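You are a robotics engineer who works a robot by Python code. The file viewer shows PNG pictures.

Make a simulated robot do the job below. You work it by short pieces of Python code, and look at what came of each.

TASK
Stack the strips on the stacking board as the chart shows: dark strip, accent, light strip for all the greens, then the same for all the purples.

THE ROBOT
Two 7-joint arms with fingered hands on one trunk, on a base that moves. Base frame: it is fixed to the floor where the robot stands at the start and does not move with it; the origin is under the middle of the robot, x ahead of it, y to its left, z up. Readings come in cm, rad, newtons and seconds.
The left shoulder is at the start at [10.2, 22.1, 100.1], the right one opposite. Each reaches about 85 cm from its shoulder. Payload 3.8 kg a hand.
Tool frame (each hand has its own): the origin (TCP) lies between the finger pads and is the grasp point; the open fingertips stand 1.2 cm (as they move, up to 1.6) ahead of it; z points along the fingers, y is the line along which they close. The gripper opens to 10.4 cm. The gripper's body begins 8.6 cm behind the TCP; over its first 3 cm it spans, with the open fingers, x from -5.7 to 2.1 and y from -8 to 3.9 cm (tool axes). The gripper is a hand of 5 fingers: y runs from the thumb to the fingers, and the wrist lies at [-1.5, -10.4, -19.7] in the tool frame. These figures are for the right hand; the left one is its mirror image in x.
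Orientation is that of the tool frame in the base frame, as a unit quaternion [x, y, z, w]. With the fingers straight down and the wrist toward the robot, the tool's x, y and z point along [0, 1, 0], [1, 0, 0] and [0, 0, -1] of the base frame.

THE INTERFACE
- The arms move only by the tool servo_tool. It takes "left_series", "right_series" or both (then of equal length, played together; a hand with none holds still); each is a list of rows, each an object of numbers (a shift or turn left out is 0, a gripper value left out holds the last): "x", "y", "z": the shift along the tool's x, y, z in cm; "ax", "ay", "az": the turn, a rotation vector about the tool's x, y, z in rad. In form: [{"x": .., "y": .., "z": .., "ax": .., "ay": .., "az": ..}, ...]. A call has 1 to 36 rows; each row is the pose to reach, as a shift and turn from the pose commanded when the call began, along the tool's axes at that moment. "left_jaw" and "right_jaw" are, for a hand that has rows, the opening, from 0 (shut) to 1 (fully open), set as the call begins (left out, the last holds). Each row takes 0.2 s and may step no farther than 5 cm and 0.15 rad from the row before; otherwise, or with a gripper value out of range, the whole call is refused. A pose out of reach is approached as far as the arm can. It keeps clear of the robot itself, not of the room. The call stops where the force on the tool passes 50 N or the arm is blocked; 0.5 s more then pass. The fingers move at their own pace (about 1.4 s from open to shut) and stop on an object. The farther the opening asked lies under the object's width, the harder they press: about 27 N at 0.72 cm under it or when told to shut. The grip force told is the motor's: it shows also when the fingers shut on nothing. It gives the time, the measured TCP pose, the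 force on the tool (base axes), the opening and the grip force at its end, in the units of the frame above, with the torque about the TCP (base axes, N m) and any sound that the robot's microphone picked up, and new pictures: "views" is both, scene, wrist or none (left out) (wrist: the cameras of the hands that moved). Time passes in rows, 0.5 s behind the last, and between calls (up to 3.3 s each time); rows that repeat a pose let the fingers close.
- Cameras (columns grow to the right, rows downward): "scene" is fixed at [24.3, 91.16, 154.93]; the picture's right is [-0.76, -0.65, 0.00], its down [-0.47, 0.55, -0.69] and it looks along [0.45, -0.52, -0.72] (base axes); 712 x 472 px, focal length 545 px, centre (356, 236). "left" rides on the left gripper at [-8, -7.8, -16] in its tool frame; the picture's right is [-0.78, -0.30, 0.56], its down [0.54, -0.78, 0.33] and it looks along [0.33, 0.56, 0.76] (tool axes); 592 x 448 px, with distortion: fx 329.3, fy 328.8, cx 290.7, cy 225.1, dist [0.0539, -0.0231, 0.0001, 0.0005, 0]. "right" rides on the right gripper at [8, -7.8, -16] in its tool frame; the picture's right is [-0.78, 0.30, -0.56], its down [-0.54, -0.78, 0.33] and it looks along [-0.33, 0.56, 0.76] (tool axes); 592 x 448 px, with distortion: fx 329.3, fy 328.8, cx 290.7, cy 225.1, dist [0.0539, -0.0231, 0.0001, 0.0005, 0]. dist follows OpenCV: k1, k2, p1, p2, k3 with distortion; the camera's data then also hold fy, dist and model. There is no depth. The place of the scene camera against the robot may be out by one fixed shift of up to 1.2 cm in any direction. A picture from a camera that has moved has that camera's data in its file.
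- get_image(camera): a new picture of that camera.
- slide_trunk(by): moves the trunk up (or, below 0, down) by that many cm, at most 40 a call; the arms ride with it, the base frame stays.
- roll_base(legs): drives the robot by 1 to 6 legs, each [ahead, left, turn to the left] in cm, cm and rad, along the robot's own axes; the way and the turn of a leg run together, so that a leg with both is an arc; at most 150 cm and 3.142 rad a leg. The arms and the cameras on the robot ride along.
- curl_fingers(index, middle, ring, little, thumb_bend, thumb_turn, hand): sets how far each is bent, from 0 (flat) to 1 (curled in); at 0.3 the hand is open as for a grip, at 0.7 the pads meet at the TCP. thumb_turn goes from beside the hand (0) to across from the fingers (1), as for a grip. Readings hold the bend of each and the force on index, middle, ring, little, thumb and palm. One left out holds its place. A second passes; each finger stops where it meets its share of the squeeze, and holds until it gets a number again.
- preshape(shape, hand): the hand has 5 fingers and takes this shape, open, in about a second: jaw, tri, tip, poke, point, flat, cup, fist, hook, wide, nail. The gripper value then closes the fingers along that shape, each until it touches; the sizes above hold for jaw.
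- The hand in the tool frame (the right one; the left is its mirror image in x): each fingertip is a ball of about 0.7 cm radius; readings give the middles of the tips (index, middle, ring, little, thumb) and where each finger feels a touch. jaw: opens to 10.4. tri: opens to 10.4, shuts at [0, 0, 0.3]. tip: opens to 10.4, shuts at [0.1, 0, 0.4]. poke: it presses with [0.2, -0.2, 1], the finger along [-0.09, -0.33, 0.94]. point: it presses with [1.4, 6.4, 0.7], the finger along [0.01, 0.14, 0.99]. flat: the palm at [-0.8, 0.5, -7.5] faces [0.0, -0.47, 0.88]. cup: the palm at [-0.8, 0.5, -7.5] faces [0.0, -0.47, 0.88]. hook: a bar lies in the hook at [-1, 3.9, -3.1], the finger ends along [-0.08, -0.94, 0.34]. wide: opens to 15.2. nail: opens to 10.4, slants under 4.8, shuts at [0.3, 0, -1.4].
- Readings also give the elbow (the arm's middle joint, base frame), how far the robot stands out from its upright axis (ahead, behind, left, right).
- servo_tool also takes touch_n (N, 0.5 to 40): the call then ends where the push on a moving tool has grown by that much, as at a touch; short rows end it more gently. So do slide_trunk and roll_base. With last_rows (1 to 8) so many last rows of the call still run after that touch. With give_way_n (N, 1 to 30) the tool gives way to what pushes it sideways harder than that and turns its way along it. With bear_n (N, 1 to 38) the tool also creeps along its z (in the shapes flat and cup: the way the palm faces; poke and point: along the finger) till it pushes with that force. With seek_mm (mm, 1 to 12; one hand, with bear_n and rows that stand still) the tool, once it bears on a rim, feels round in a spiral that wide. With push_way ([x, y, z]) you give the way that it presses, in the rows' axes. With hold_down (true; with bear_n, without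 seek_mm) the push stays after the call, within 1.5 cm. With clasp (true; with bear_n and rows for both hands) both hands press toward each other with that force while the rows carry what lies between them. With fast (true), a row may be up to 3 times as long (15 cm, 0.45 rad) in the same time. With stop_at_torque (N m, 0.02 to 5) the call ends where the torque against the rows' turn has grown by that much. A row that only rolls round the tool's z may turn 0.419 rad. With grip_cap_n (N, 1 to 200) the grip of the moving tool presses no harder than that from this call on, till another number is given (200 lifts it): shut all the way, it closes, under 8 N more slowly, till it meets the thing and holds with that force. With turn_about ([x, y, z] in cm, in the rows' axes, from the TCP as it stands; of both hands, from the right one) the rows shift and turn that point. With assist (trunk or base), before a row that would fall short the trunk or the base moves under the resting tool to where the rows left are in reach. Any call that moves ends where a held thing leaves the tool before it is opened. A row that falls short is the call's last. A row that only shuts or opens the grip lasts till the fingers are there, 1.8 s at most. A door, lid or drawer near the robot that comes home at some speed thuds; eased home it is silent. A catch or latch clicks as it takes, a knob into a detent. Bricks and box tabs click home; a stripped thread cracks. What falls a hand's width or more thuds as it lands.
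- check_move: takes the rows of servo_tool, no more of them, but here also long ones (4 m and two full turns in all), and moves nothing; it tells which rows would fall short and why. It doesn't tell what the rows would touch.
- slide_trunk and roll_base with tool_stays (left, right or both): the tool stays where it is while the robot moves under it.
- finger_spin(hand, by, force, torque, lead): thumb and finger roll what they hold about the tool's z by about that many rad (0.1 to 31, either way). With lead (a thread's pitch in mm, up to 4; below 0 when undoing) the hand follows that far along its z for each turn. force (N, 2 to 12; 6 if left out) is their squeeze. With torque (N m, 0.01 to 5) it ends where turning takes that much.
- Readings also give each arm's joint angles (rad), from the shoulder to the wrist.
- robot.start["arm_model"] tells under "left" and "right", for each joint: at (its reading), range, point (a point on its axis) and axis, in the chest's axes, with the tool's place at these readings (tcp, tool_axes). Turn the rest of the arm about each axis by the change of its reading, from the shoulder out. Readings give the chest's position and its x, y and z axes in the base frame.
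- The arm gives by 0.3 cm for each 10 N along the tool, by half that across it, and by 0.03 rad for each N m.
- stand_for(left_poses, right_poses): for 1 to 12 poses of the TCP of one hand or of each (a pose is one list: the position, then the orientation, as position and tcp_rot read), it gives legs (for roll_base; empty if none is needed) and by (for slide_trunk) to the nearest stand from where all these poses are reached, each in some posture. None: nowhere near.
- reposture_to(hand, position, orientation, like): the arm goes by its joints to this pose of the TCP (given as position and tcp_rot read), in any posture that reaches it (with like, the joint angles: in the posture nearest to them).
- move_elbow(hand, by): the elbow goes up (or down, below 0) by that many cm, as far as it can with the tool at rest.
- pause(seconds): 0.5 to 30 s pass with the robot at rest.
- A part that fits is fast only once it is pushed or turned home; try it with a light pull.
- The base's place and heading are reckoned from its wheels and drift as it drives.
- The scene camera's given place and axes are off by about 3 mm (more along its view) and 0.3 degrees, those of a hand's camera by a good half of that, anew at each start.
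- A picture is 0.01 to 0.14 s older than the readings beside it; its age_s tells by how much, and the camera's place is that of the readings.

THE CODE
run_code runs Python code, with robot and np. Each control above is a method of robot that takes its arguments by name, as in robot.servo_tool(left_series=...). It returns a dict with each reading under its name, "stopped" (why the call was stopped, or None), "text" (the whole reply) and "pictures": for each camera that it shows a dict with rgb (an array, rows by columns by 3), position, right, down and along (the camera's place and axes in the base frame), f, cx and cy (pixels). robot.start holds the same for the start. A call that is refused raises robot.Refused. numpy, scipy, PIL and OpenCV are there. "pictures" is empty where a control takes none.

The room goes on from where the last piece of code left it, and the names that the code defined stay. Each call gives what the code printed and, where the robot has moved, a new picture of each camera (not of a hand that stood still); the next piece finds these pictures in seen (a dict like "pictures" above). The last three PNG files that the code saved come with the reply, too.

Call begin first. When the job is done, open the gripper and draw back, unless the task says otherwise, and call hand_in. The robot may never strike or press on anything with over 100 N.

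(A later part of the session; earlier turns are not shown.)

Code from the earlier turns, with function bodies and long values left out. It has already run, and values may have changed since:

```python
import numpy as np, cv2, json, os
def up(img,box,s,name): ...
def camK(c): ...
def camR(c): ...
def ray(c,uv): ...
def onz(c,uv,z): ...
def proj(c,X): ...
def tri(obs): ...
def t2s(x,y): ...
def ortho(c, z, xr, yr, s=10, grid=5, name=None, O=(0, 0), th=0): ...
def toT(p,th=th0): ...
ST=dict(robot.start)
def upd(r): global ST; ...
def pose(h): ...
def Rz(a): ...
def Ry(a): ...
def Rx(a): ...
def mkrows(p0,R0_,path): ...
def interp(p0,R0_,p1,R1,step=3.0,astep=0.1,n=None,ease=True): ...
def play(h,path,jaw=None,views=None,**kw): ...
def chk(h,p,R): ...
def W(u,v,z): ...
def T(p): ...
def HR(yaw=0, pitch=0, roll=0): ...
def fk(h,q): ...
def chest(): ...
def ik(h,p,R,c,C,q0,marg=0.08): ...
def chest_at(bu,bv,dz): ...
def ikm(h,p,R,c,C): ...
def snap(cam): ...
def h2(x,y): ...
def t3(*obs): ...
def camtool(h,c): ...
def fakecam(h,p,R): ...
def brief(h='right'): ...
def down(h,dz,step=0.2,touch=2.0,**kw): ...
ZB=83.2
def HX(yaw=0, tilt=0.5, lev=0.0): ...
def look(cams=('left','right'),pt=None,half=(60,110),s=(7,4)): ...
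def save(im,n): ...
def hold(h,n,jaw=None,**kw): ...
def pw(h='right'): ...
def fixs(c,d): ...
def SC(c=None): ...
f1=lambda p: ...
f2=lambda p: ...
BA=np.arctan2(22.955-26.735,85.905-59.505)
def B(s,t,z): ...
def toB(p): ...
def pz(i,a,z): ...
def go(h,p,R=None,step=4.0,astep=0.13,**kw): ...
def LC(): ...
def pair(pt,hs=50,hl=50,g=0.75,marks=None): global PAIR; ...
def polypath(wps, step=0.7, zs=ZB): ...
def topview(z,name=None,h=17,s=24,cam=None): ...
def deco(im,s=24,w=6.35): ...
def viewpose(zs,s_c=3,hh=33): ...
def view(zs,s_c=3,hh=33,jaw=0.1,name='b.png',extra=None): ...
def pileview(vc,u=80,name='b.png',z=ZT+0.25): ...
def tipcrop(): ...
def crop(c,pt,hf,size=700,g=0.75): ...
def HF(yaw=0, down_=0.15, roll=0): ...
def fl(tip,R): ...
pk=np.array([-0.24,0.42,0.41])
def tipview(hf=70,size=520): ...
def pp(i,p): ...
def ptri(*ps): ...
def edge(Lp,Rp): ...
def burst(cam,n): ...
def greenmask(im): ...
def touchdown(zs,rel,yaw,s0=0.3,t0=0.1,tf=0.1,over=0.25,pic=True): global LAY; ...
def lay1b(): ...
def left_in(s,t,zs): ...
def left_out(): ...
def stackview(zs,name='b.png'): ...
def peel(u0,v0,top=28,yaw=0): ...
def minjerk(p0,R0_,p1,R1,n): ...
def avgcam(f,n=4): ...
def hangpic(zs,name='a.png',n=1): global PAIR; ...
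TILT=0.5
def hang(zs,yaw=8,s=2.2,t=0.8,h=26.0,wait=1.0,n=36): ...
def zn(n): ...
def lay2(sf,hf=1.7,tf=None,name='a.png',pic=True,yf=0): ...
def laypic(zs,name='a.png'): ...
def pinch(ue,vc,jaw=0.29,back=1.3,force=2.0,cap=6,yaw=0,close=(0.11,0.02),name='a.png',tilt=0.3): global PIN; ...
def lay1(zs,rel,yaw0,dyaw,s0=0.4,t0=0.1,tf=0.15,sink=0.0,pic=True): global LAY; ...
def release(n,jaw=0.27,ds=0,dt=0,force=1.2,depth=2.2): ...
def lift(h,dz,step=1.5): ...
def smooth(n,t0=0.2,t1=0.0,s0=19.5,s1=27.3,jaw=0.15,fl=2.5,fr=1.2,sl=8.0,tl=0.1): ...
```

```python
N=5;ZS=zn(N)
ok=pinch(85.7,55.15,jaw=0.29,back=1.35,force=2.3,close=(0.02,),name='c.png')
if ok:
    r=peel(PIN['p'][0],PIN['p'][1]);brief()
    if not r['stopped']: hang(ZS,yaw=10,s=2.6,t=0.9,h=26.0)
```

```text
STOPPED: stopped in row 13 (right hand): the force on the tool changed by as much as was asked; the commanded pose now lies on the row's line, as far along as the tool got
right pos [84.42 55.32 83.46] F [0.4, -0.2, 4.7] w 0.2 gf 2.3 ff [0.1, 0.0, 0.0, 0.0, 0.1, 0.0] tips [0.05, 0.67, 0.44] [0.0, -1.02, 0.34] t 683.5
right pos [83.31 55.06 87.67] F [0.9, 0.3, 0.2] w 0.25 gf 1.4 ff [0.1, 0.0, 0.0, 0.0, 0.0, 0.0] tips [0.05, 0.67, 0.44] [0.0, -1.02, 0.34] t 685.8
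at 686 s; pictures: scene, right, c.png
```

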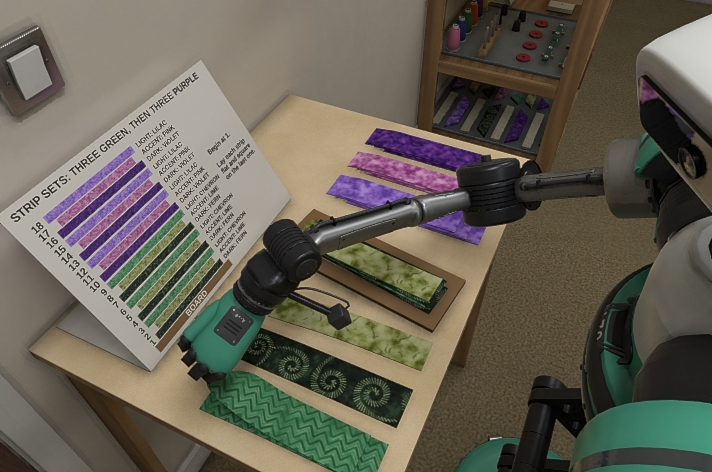

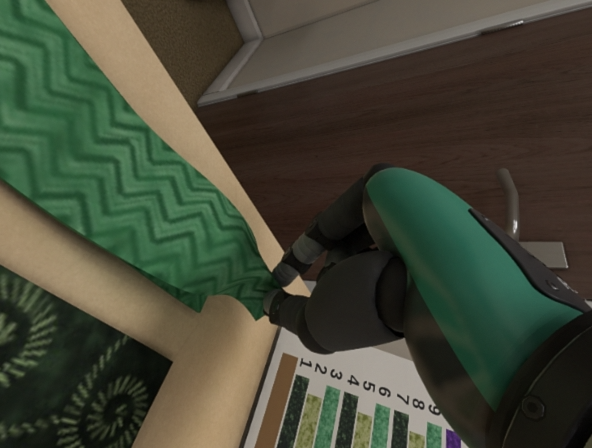

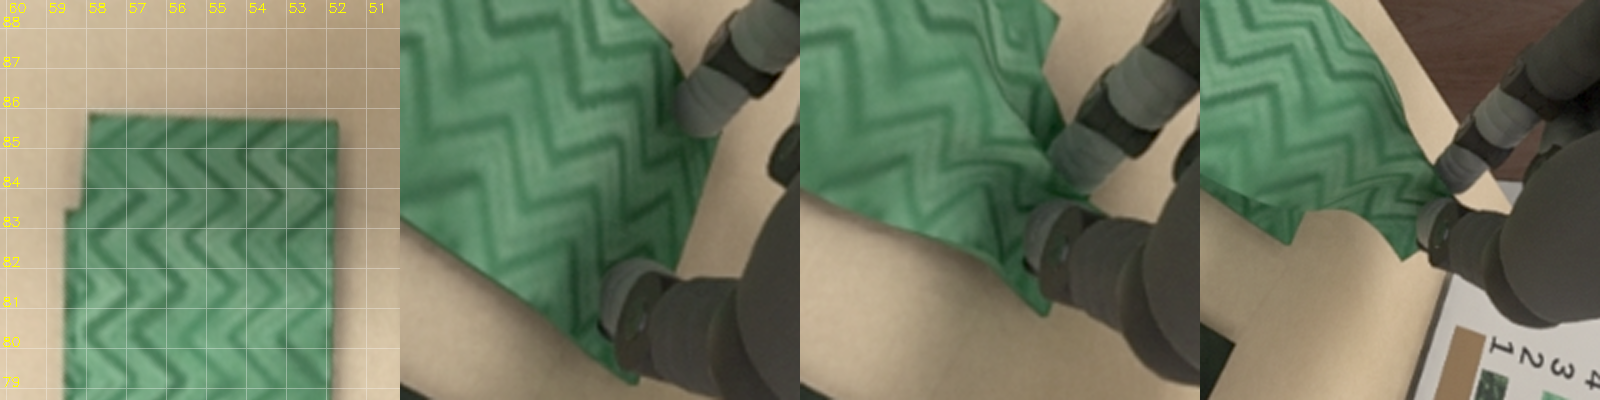

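```python
hold('right',4,jaw=0.0,grip_cap_n=4);brief()
r=peel(PIN['p'][0],PIN['p'][1]);brief()
if not r['stopped']: hang(ZS,yaw=10,s=2.6,t=0.9,h=26.0)
```

```text
right pos [83.36 55.21 87.75] F [-0.1, 0.3, 0.8] w 0.06 gf 3.4 ff [0.0, 0.0, 0.1, 0.0, 0.0, 0.0] tips [0.22, 0.7, 0.46] [0.0, -1.02, 0.34] t 687.3
right pos [ 63.47  55.34 110.5 ] F [-0.5, 0.6, 0.5] w 0.05 gf 3.6 ff [0.0, 0.0, 0.1, 0.0, 0.0, 0.1] tips [0.22, 0.7, 0.46] [0.0, -1.02, 0.34] t 694.2
TCP [  2.47   1.07 111.12]
at 705 s; pictures: scene, right, a.png
```

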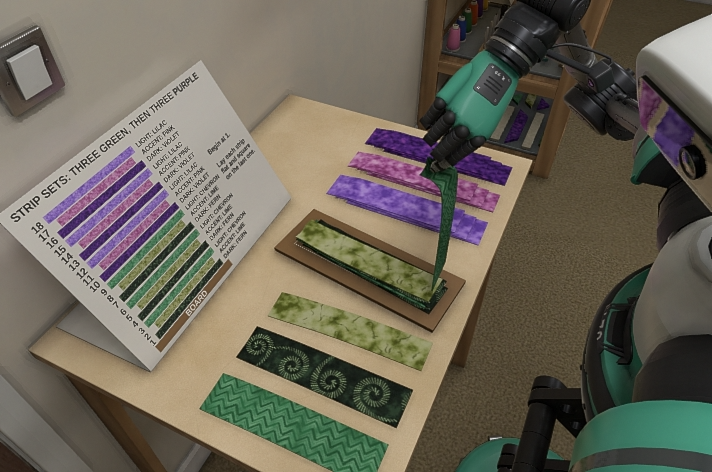

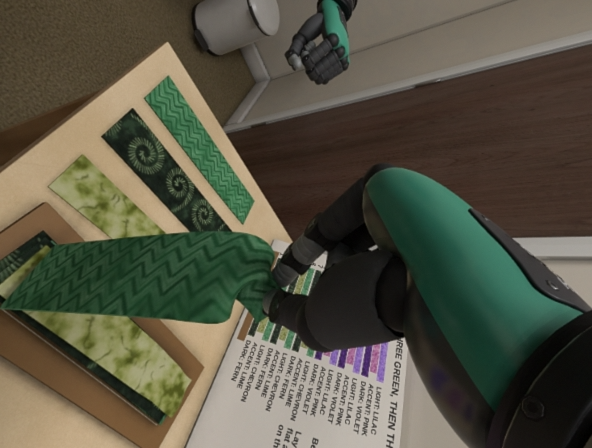

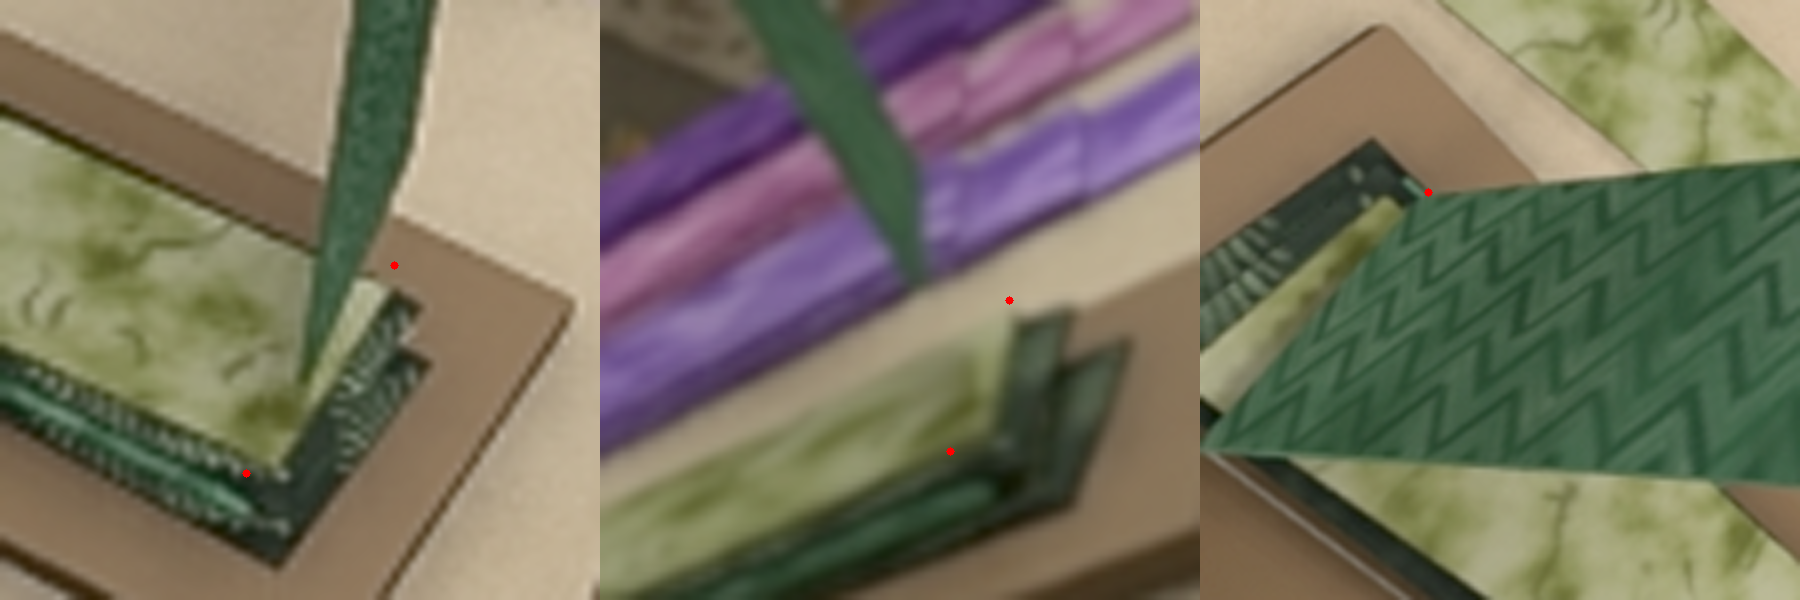

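```python
print('stack',ptri((283,465),(985,440),(1392,197)))
m,tw=edge([(302,385),(922,290),(1412,200)],[(412,150),(921,160),(1203,450)])
rel=m-toB(pose('right')[0])
lay1(ZS,rel,10,tw,s0=0.0,t0=0.1,sink=0.1)
```

```text
stack (array([ 0.21,  2.59, 84.75]), array([-0.7,  0.3,  0.3, -0.7, -0.6,  0.2]))
L [-0.01  2.17 87.26] [ 1.  -0.6  1.1  0.8  2.9  0.5] R [ 0.86 -3.94 87.81] [ 0.4 -0.4  0.2  0.5  1.1 -0.3]
mid [ 0.43 -0.88 87.54] twist -8.1 width 6.19 rel [ -2.04  -1.95 -23.58]
TCP [ 10.79   1.32 103.81]
at 717 s; pictures: scene, right, a.png
```

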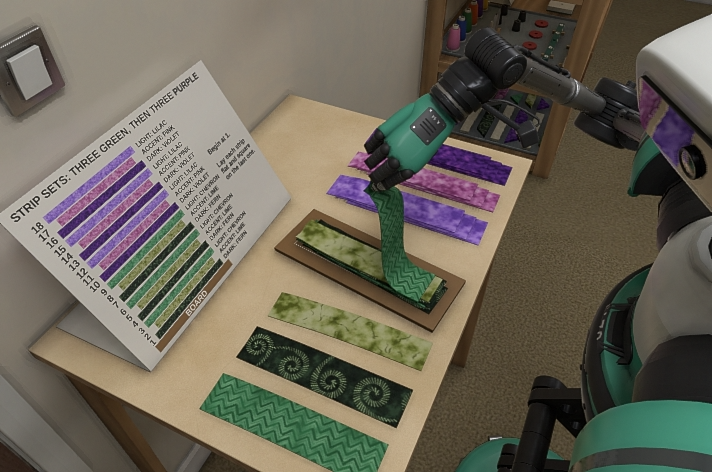

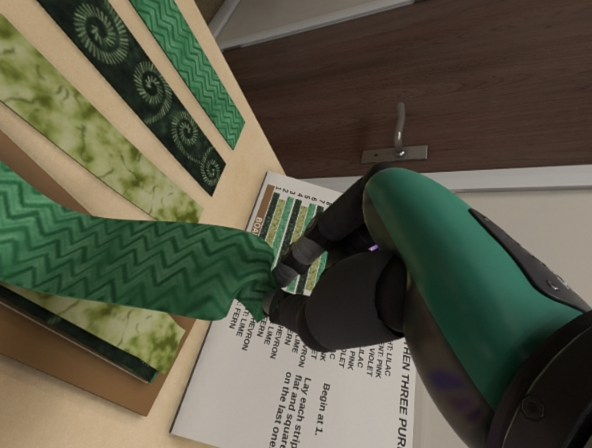

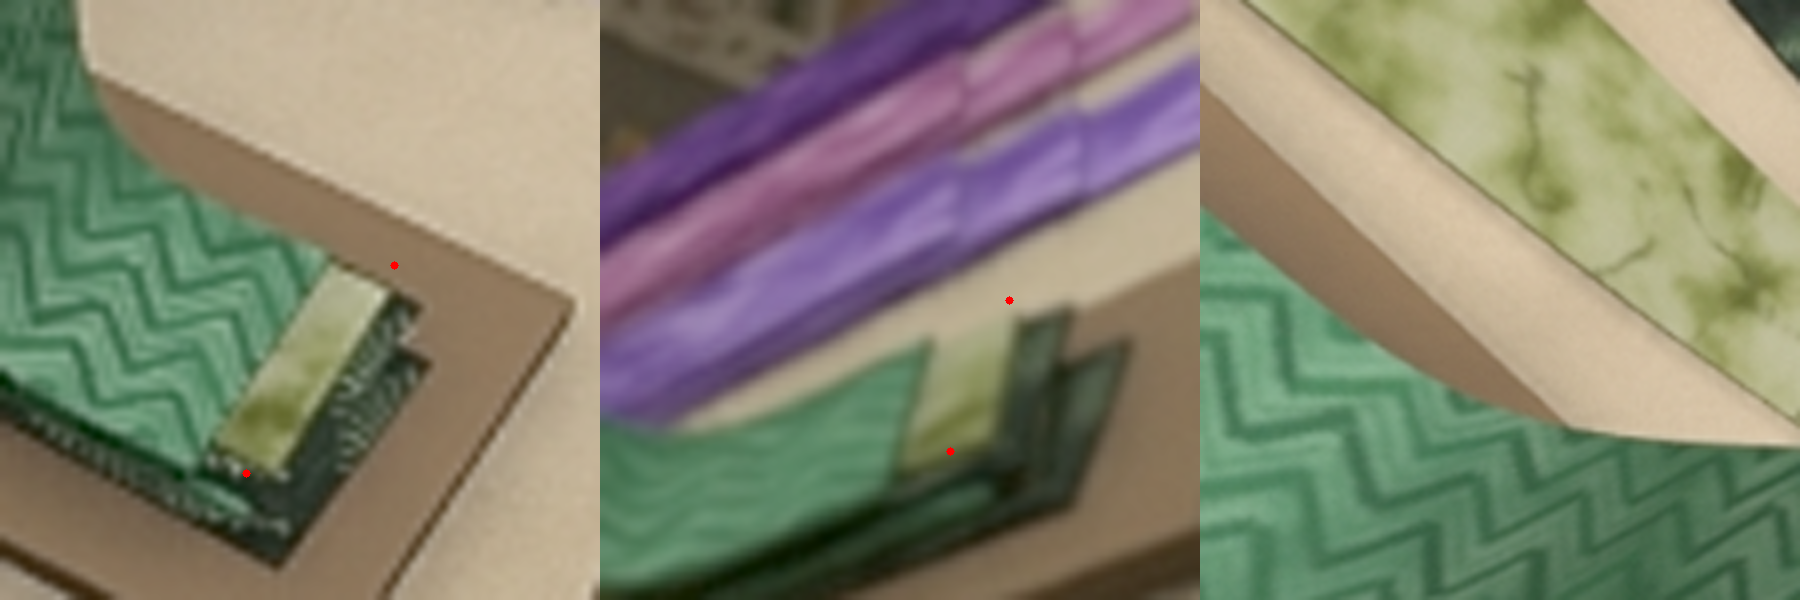

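```python
print(ptri((193,470),(888,490),None),ptri((335,255),(934,337),None))
def nudge(ds,dt,dz=0,step=0.25,dyaw=0):
    p,R=pose('right');b=toB(p);go('right',B(b[0]+ds,b[1]+dt,b[2]+dz),Rz(np.radians(dyaw))@R,step=step,astep=0.03)
nudge(-1.6,-0.5)
hangpic(ZS)
```

```text
(array([ 1.53,  3.71, 84.94]), array([ 0.,  0., -0.,  0.])) (array([ 1.72, -2.65, 85.1 ]), array([-0.1, -0. ,  0.1, -0.1]))
TCP [  9.23   0.8  103.82]
at 719 s; pictures: scene, right, a.png
```

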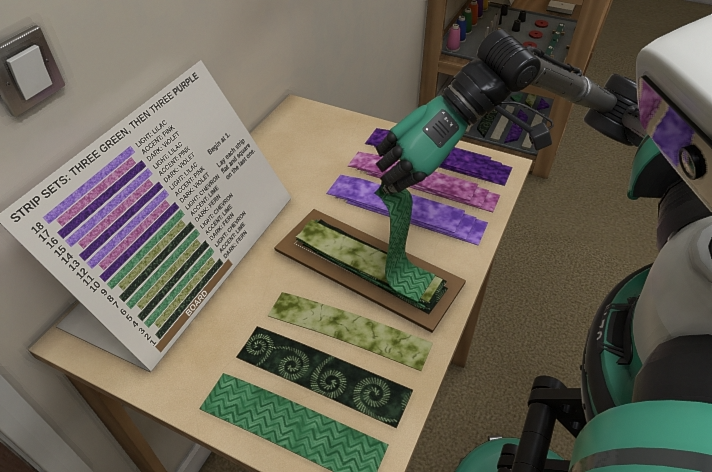

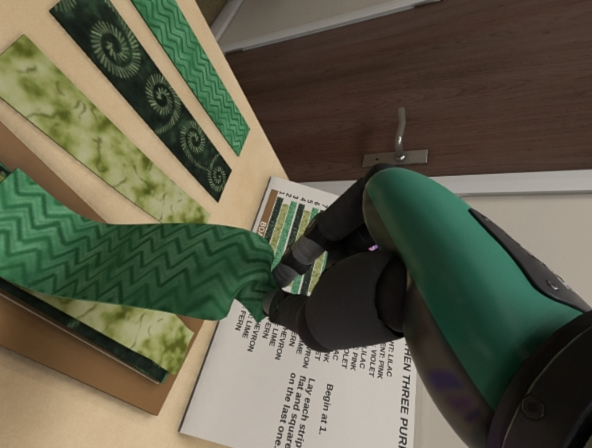

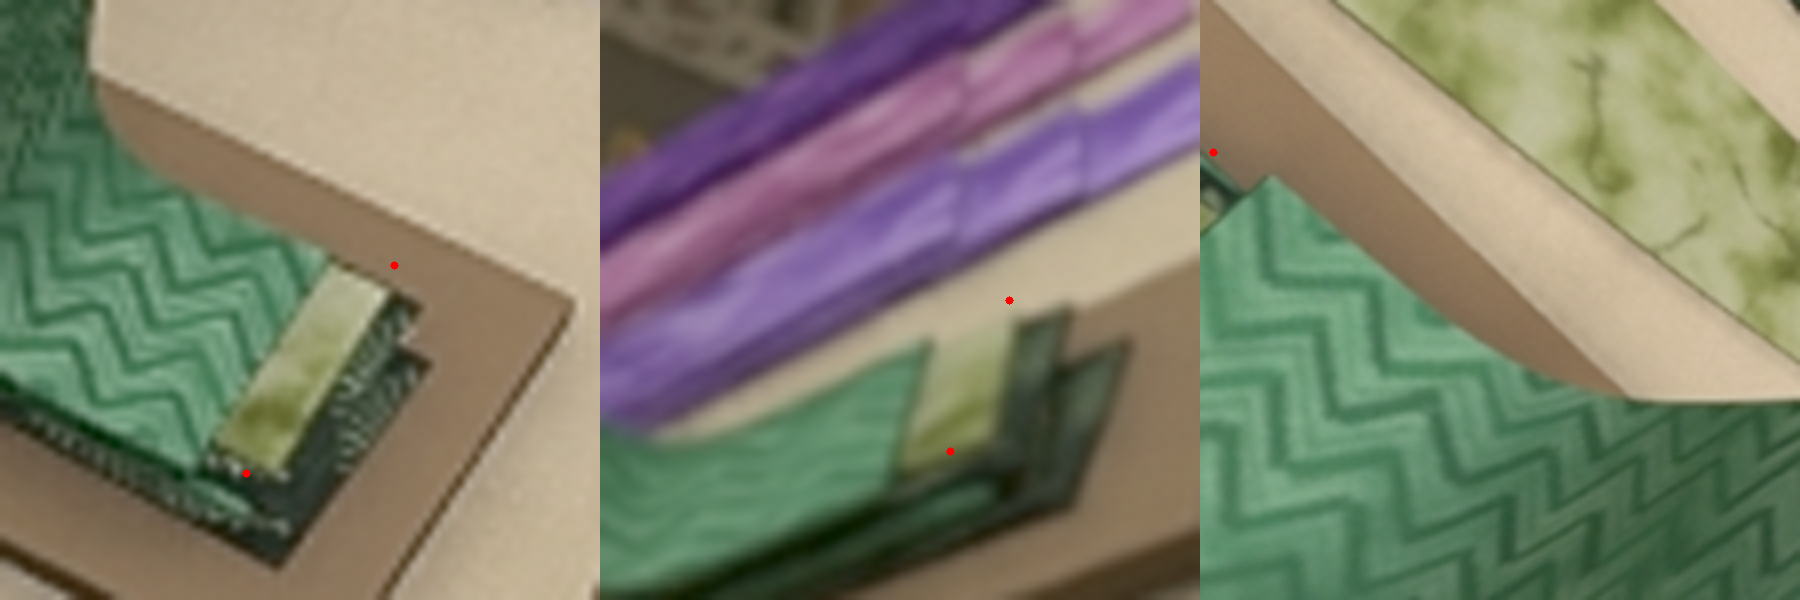

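```python
yaw=LAY['yaw'];print(LAY)
play('right',polypath([(7.6,1.5,106.0-ZS,yaw,TILT),(5.2,2.0,107.7-ZS,yaw,TILT),(4.1,2.2,108.5-ZS,yaw,TILT)],0.4,ZS))
play('right',polypath([(3.9,2.2,109.4-ZS,yaw,TILT)],0.12,ZS))
p,R=pose('right');play('right',minjerk(p,R,B(2.6,1.7,110.0),R,12))
hangpic(ZS,n=4)
```

```text
{'zs': 84.95, 'H': np.float64(23.834312266608865), 's0': 0.0, 'th': np.float64(1.7444457536835474), 'yaw': np.float64(1.8608388896765113), 'tf': 0.15, 'o': np.float64(2.300601816012383), 'sh': np.float64(2.300601816012383)}
TCP [  2.68   1.68 109.89]
at 729 s; pictures: scene, right, a.png
```

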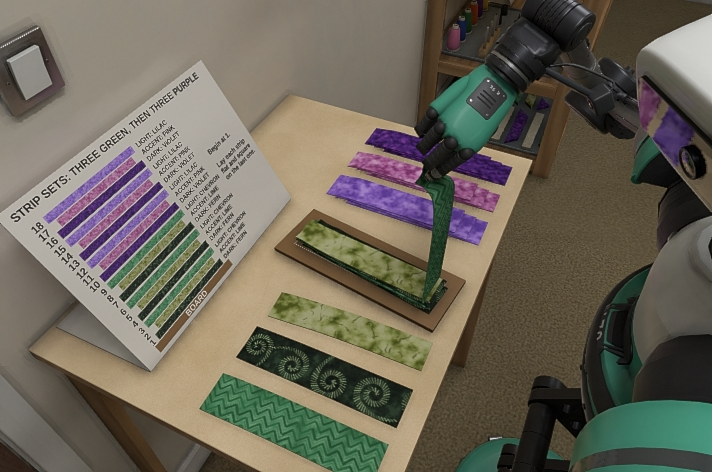

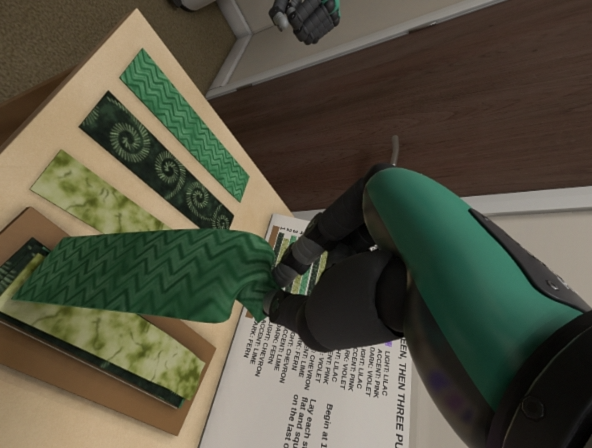

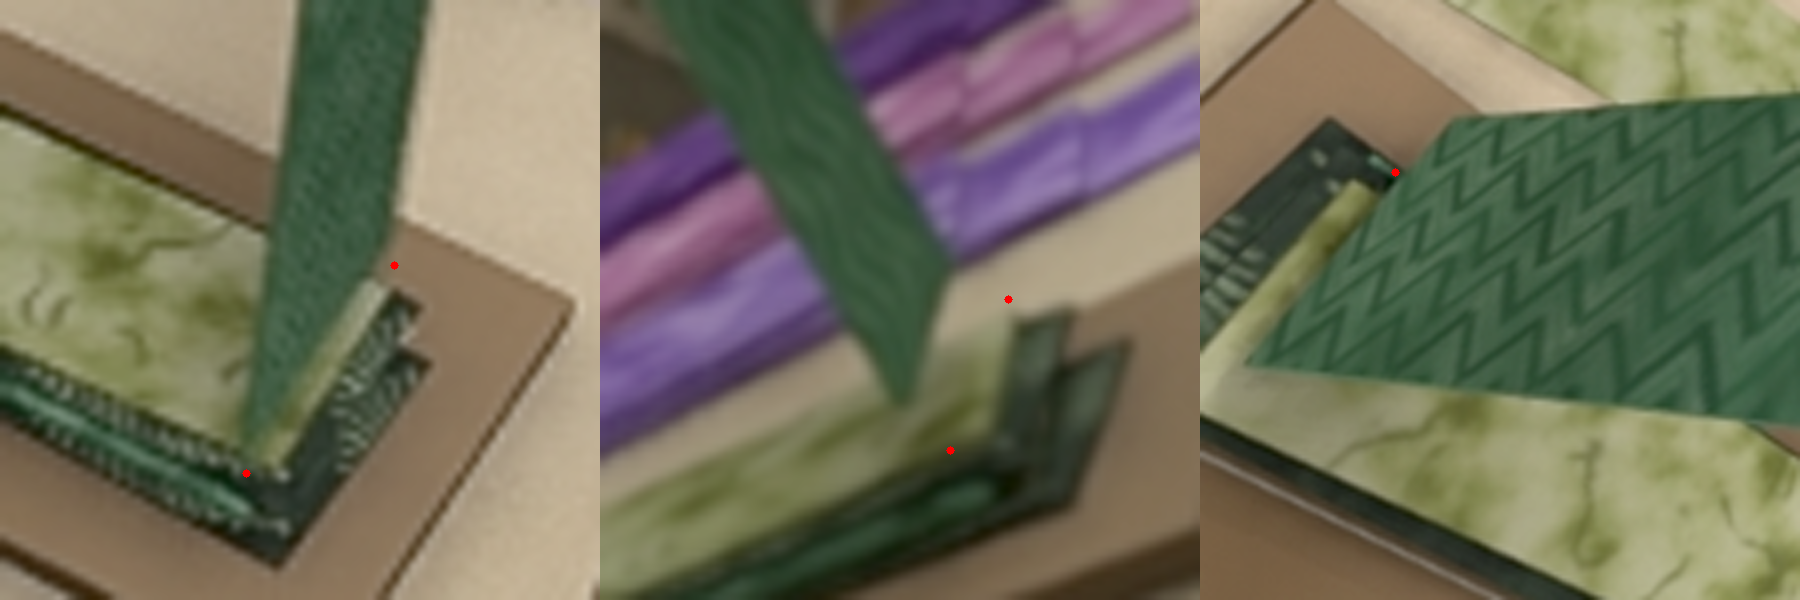

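```python
def foot(fL,fR,sL,sR):
    # each: (scene px, left px)
    A,e1=ptri(*fL);C_,e2=ptri(*fR);a,_=ptri(*sL);c,_=ptri(*sR)
    m=(A+C_)/2;tw=np.degrees(np.arctan2(A[0]-C_[0],A[1]-C_[1]));st=(a+c)/2
    rel=m-toB(pose('right')[0])
    print('foot',A,C_,'res',np.abs(np.r_[e1,e2]).max().round(1),'twist',round(tw,1),'rel',rel,'| stack',a,c)
    return rel,tw,st
def lay1(zs,rel,yaw0,dyaw,s0=0.4,t0=0.1,tf=0.1,over=0.45,pic=True):
    # zs: measured height of the top strip at the near end
    global LAY
    rel=Rz(np.radians(dyaw))@np.array(rel);yaw=yaw0+dyaw
    H=-rel[2]+0.3;sh=s0-rel[0];th_=t0-rel[1];o=-rel[0]
    LAY=dict(zs=zs,H=H,s0=s0,th=th_,yaw=yaw,tf=tf,o=o,sh=sh)
    p,R=pose('right');R1=HX(BA+np.radians(yaw),TILT,0.025);tg=B(sh,th_,zs+H+0.6)
    play('right',minjerk(p,R,tg,R1,int(12+abs(dyaw)*0.6)))
    tt=lambda f:th_+(tf-th_)*f
    play('right',polypath([(sh,th_,H,yaw,TILT),(sh+0.2,th_,H-over,yaw,TILT)],0.08,zs))
    print('touch',toB(pose('right')[0])-[sh+0.2,th_,zs+H-over])
    play('right',polypath([(sh+2.5,th_,H-over-0.15,yaw,TILT),(sh+3.9,th_,H-1.6,yaw,TILT),(sh+5.5,tt(0.1),H-2.8,yaw*0.95,TILT),(sh+8.1,tt(0.25),H-5.1,yaw*0.8,TILT+0.05)],0.4,zs))
    if pic: hangpic(zs)
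rel,tw,st=foot([(243,455),(903,408)],[(388,242),(954,265)],[(283,465),(985,440)],[(390,292),(1016,317)])
lay1(st[2],rel,yaw,tw,s0=st[0]+0.05,t0=0.1)
```

```text
foot [ 0.6   3.74 86.17] [ 0.77 -2.68 86.16] res 0.9 twist -1.5 rel [ -1.99  -1.15 -23.72] | stack [ 0.27  2.38 84.6 ] [ 0.44 -2.65 84.77]
touch [ 0.02 -0.12  0.04]
TCP [ 10.5    1.12 103.58]
at 741 s; pictures: scene, right, a.png
```

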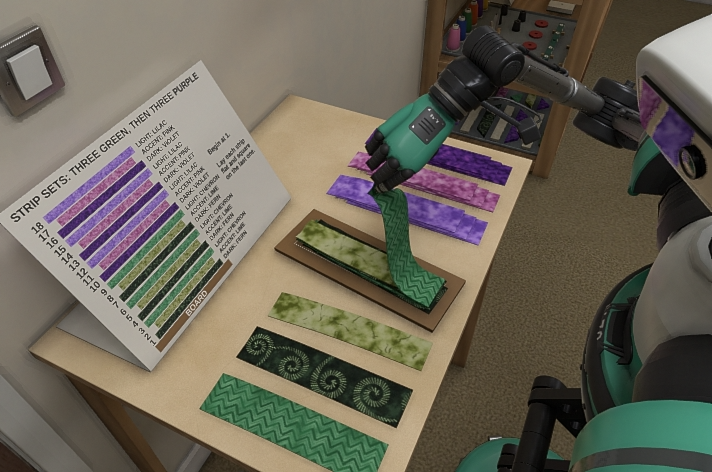

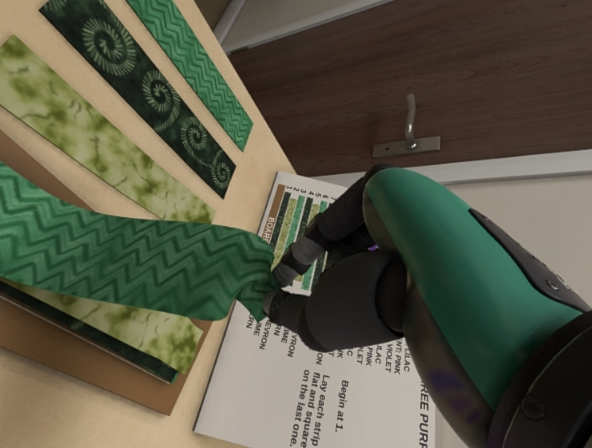

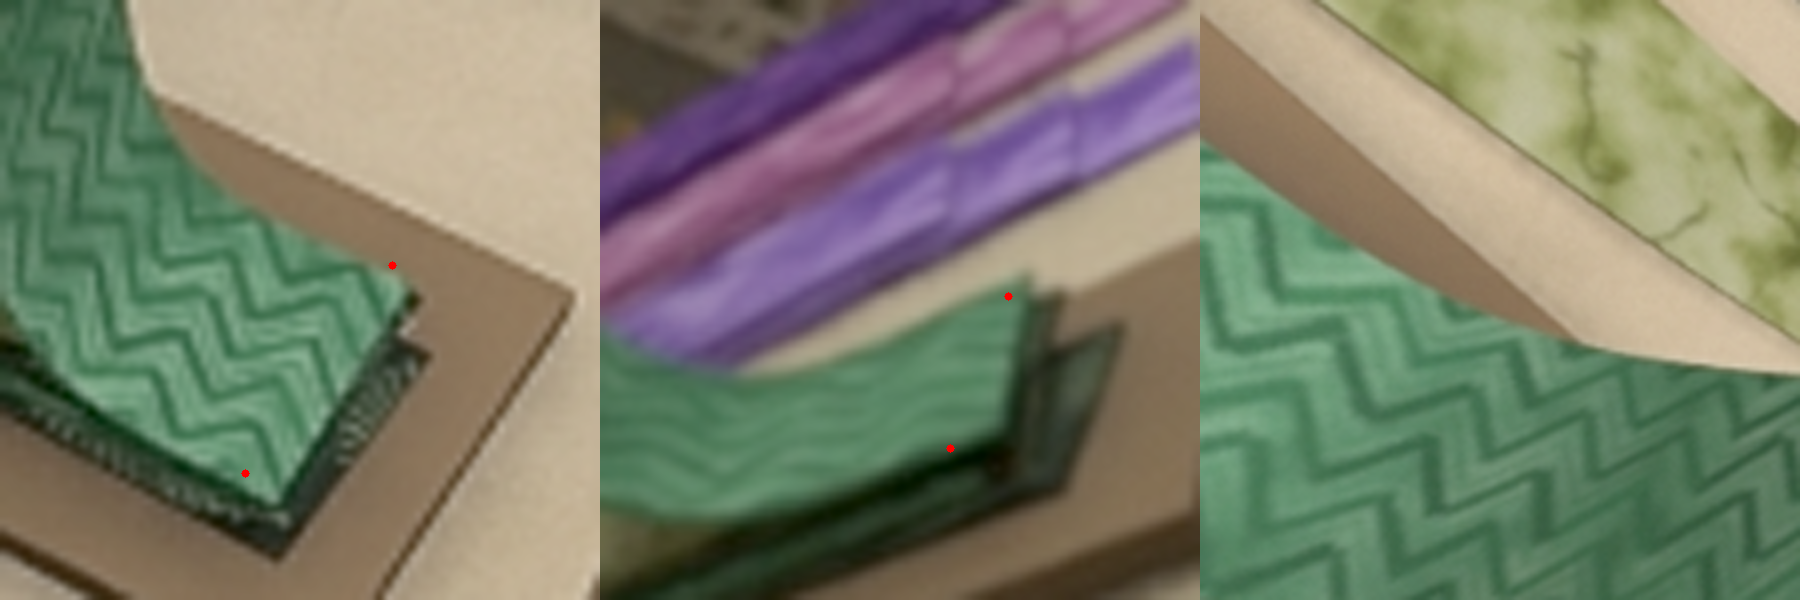

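```python
print(ptri((278,505),(1005,435),None),ptri((410,285),(1030,272),None))
lay2(24.6,hf=2.1,tf=0.1)
```

```text
(array([-0.27,  3.49, 84.61]), array([-0.1, -0. ,  0.1, -0.1])) (array([-0.05, -2.59, 85.12]), array([-0., -0.,  0., -0.]))
TCP [24.53  0.26 86.99]
at 748 s; pictures: scene, right, a.png
```

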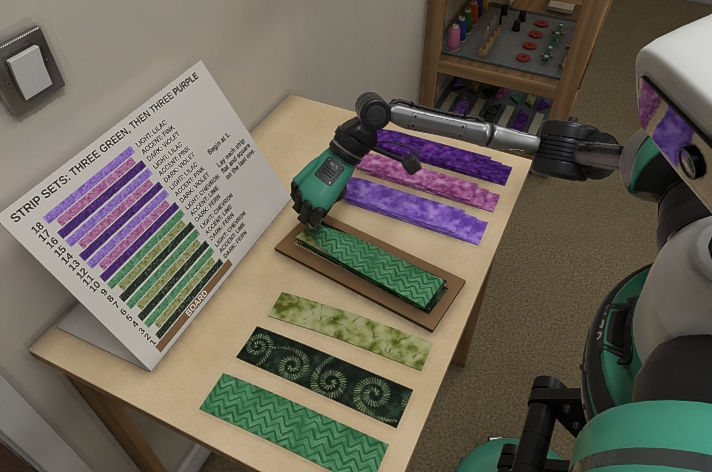

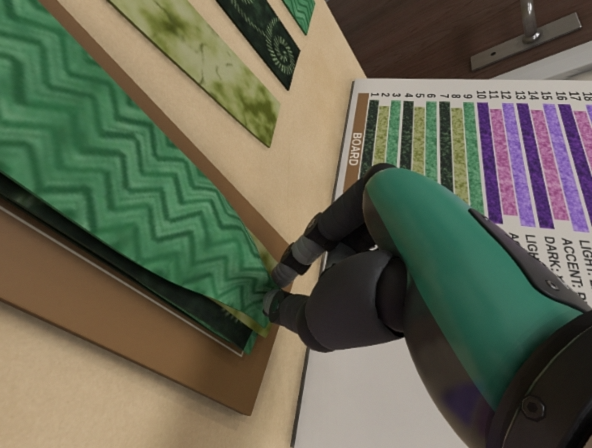

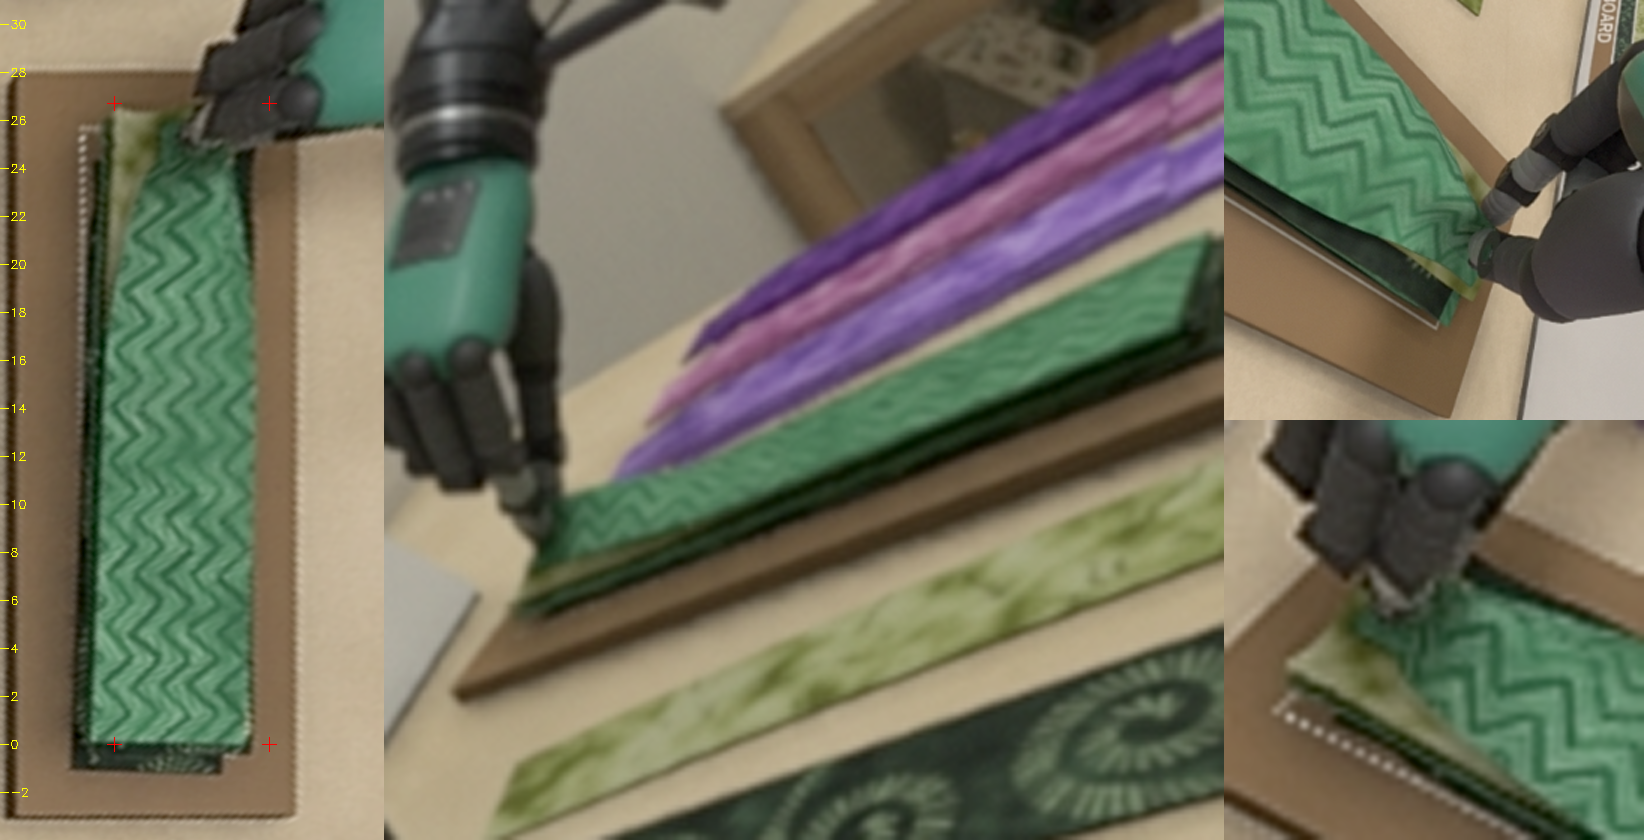

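```python
def zn(n): return ZB+0.12+0.36*(n-1)
def release(n,jaw=0.3,ds=0,dt=0,force=1.2,sink=0.35):
    zs=zn(n);p,R=pose('right');b=toB(p)
    go('right',B(b[0]+ds,b[1]+dt,zs+1.3),R,step=0.25)
    p,R=pose('right');play('right',interp(p,R,B(b[0]+ds,b[1]+dt,zs+sink),R,0.2),touch_n=3);brief()
    hold('right',6,jaw=jaw,bear_n=force,push_way=pw());brief();tv=tipview(80,420)
    lift('right',1.2,0.5)
    p,R=pose('right');r=play('right',interp(p,R,p+[0,0,4],R,1.2),jaw=0.4)
    if r['stopped']: lift('right',3)
    im=view(zs,name=None)
    l=crop(LC(),B(13,0,zs),90,840);r2=crop(SC(),B(24,0,zs),30,420)
    save(np.hstack([im,l,np.vstack([tv,r2])]),'b.png')
release(6,ds=0.3)
```

```text
right pos [84.25 23.52 85.51] F [-0.2, -0.4, 3.3] w 0.07 gf 4.3 ff [0.0, 0.0, 0.0, 0.0, 0.0, 0.0] tips [0.22, 0.7, 0.46] [0.0, -1.02, 0.34] t 750.8
right pos [84.   23.49 85.44] F [0.3, 0.3, 0.5] w 2.97 gf 1.2 ff [0.1, 0.0, 0.0, 0.0, 0.0, 0.0] tips [0.03, 2.0, 0.28] [0.07, -1.82, 0.16] t 753.2
at 760 s; pictures: scene, right, b.png
```

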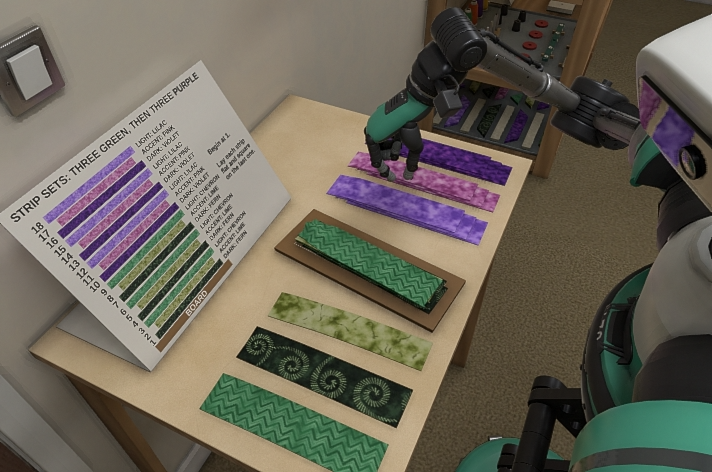

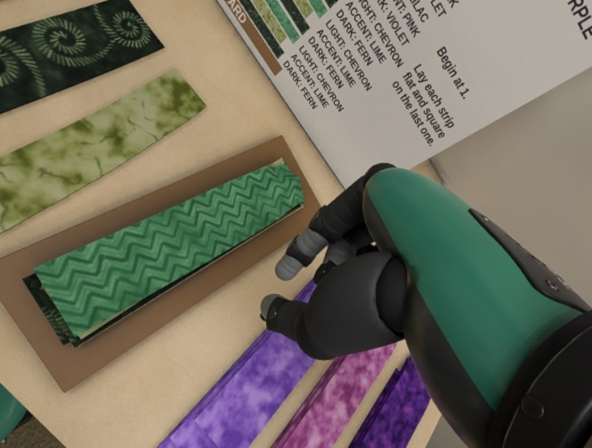

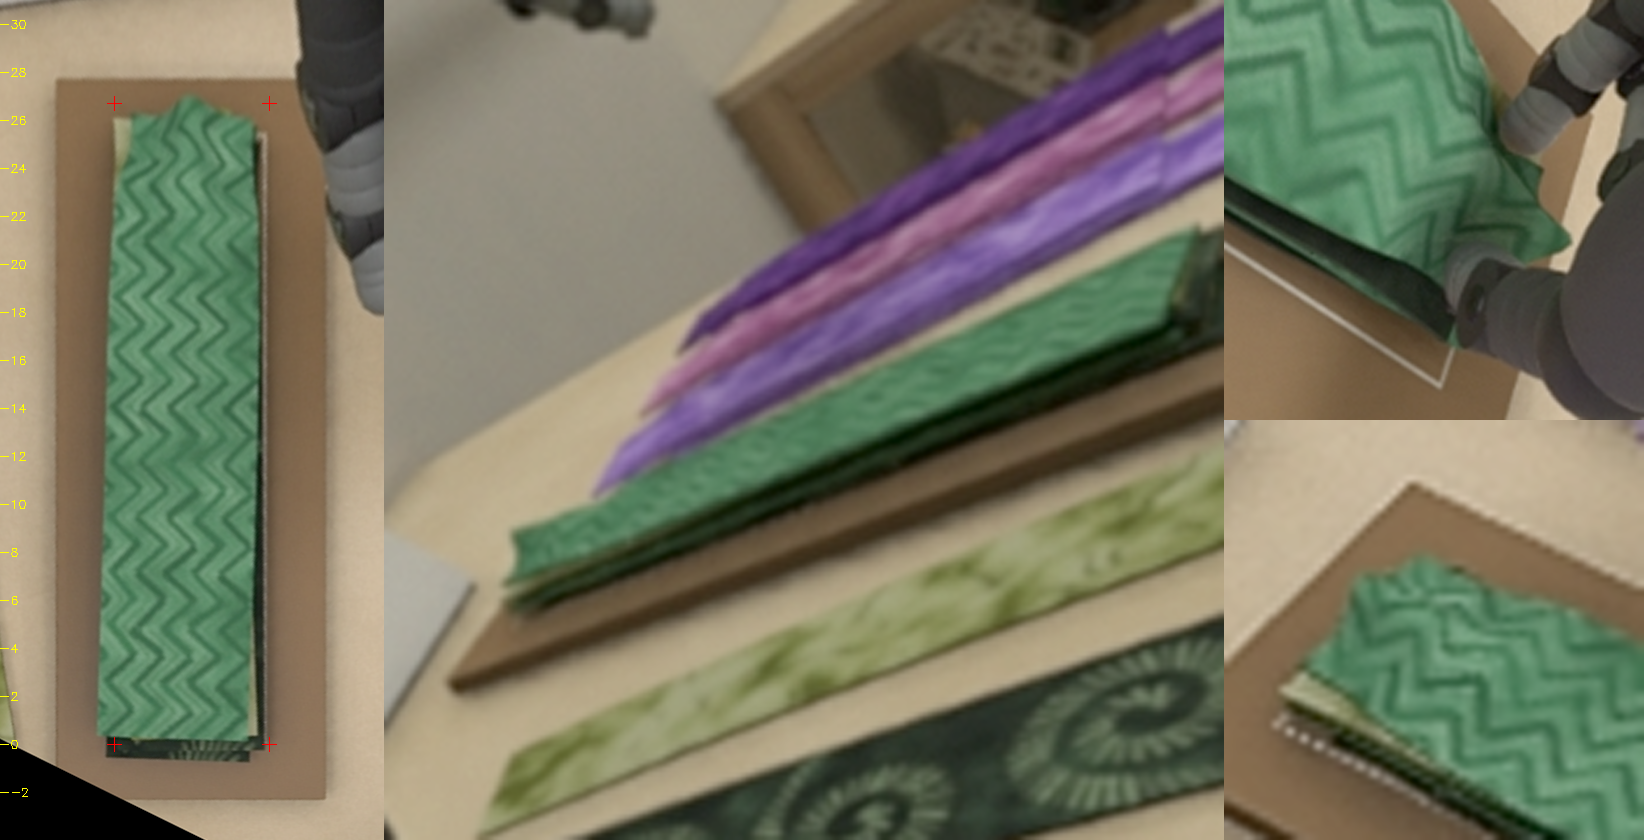

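```python
def fetch(ue,vc,n,wide=True,yaw=8,**kw):
    a=dict(jaw=0.29,back=1.35,force=2.3,close=(0.02,)) if wide else dict(jaw=0.26,back=1.55,force=2.5,close=(0.11,0.02))
    a.update(kw)
    pinch(ue,vc,name='c.png',**a)
    if ST['right_grip_force']<0.8: print('NOT HELD');return
    if ST['right_grip_force']<3: hold('right',4,jaw=0.0,grip_cap_n=4);brief()
    r=peel(PIN['p'][0],PIN['p'][1]);brief()
    if not r['stopped']: hang(zn(n),yaw=yaw,s=2.6,t=0.9,h=25.7)
N=6
fetch(83.35,46.45,N,yaw=14)
```

```text
STOPPED: stopped in row 13 (right hand): the force on the tool changed by as much as was asked; the commanded pose now lies on the row's line, as far along as the tool got
right pos [82.06 46.47 83.36] F [0.3, 0.1, 2.6] w 0.3 gf 6.1 ff [0.0, 0.0, 0.0, 0.0, 0.1, 0.0] tips [0.1, 0.51, 0.32] [0.01, -1.05, 0.34] t 770.3
right pos [80.96 46.47 87.52] F [0.5, 0.0, -0.2] w 0.0 gf 0.4 ff [0.0, 0.0, 0.1, 0.1, 0.0, 0.0] tips [0.11, 0.66, 0.45] [0.01, -1.05, 0.34] t 772.5
NOT HELD
at 773 s; pictures: scene, right, c.png
```

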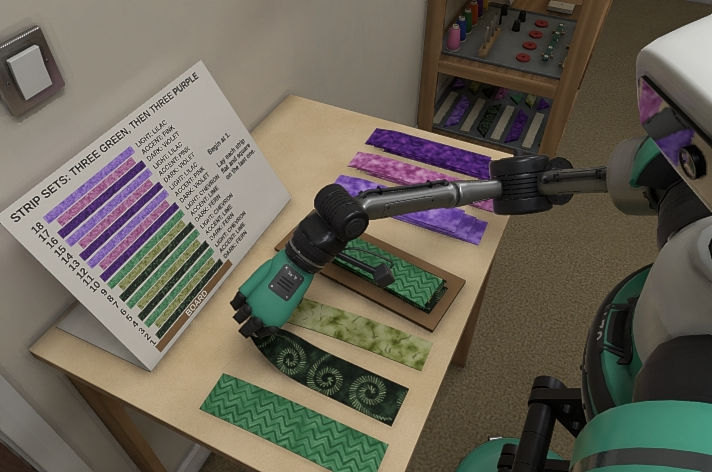

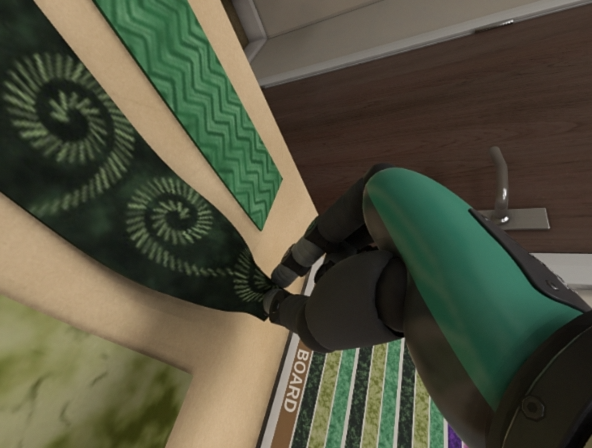

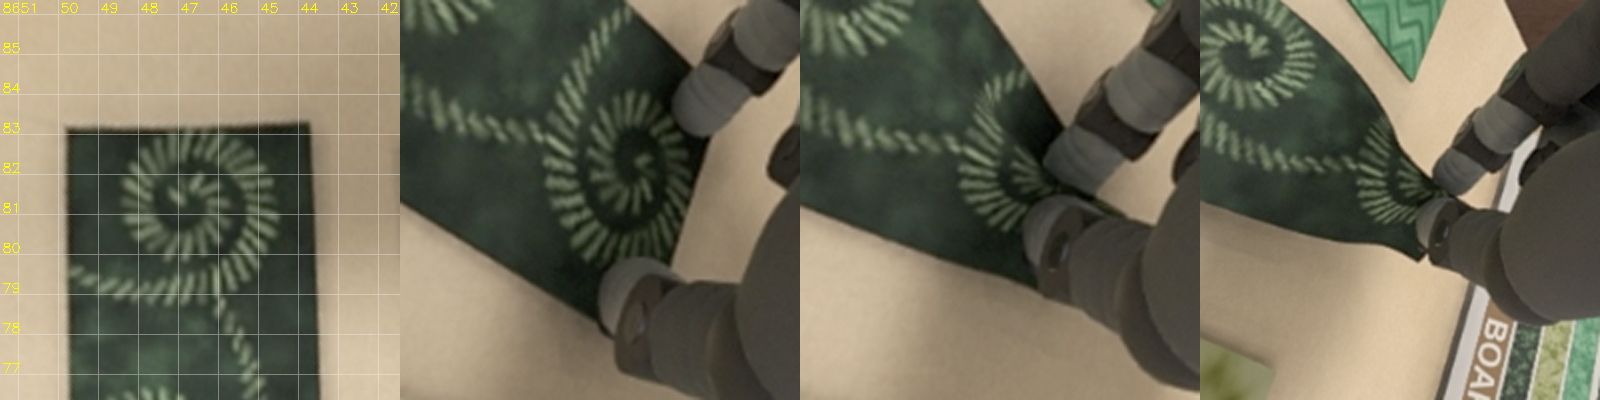

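```python
def carry(n,yaw):
    if ST['right_grip_force']<3: hold('right',4,jaw=0.0,grip_cap_n=4);brief()
    r=peel(PIN['p'][0],PIN['p'][1]);brief()
    if not r['stopped']: hang(zn(n),yaw=yaw,s=2.6,t=0.9,h=25.9)
carry(N,14)
```

```text
right pos [80.98 46.47 87.57] F [-0.1, 0.3, 0.8] w 0.0 gf 3.6 ff [0.0, 0.0, 0.0, 0.1, 0.0, 0.1] tips [0.06, 0.54, 0.42] [0.01, -1.05, 0.34] t 773.9
right pos [ 61.17  46.84 110.84] F [-0.5, -0.1, -1.2] w 0.0 gf 4.4 ff [0.0, 0.0, 0.0, 0.0, 0.0, 0.1] tips [0.13, 0.64, 0.54] [0.0, -0.89, 0.39] t 780.4
TCP [  2.57   0.72 110.9 ]
at 789 s; pictures: scene, right, a.png
```

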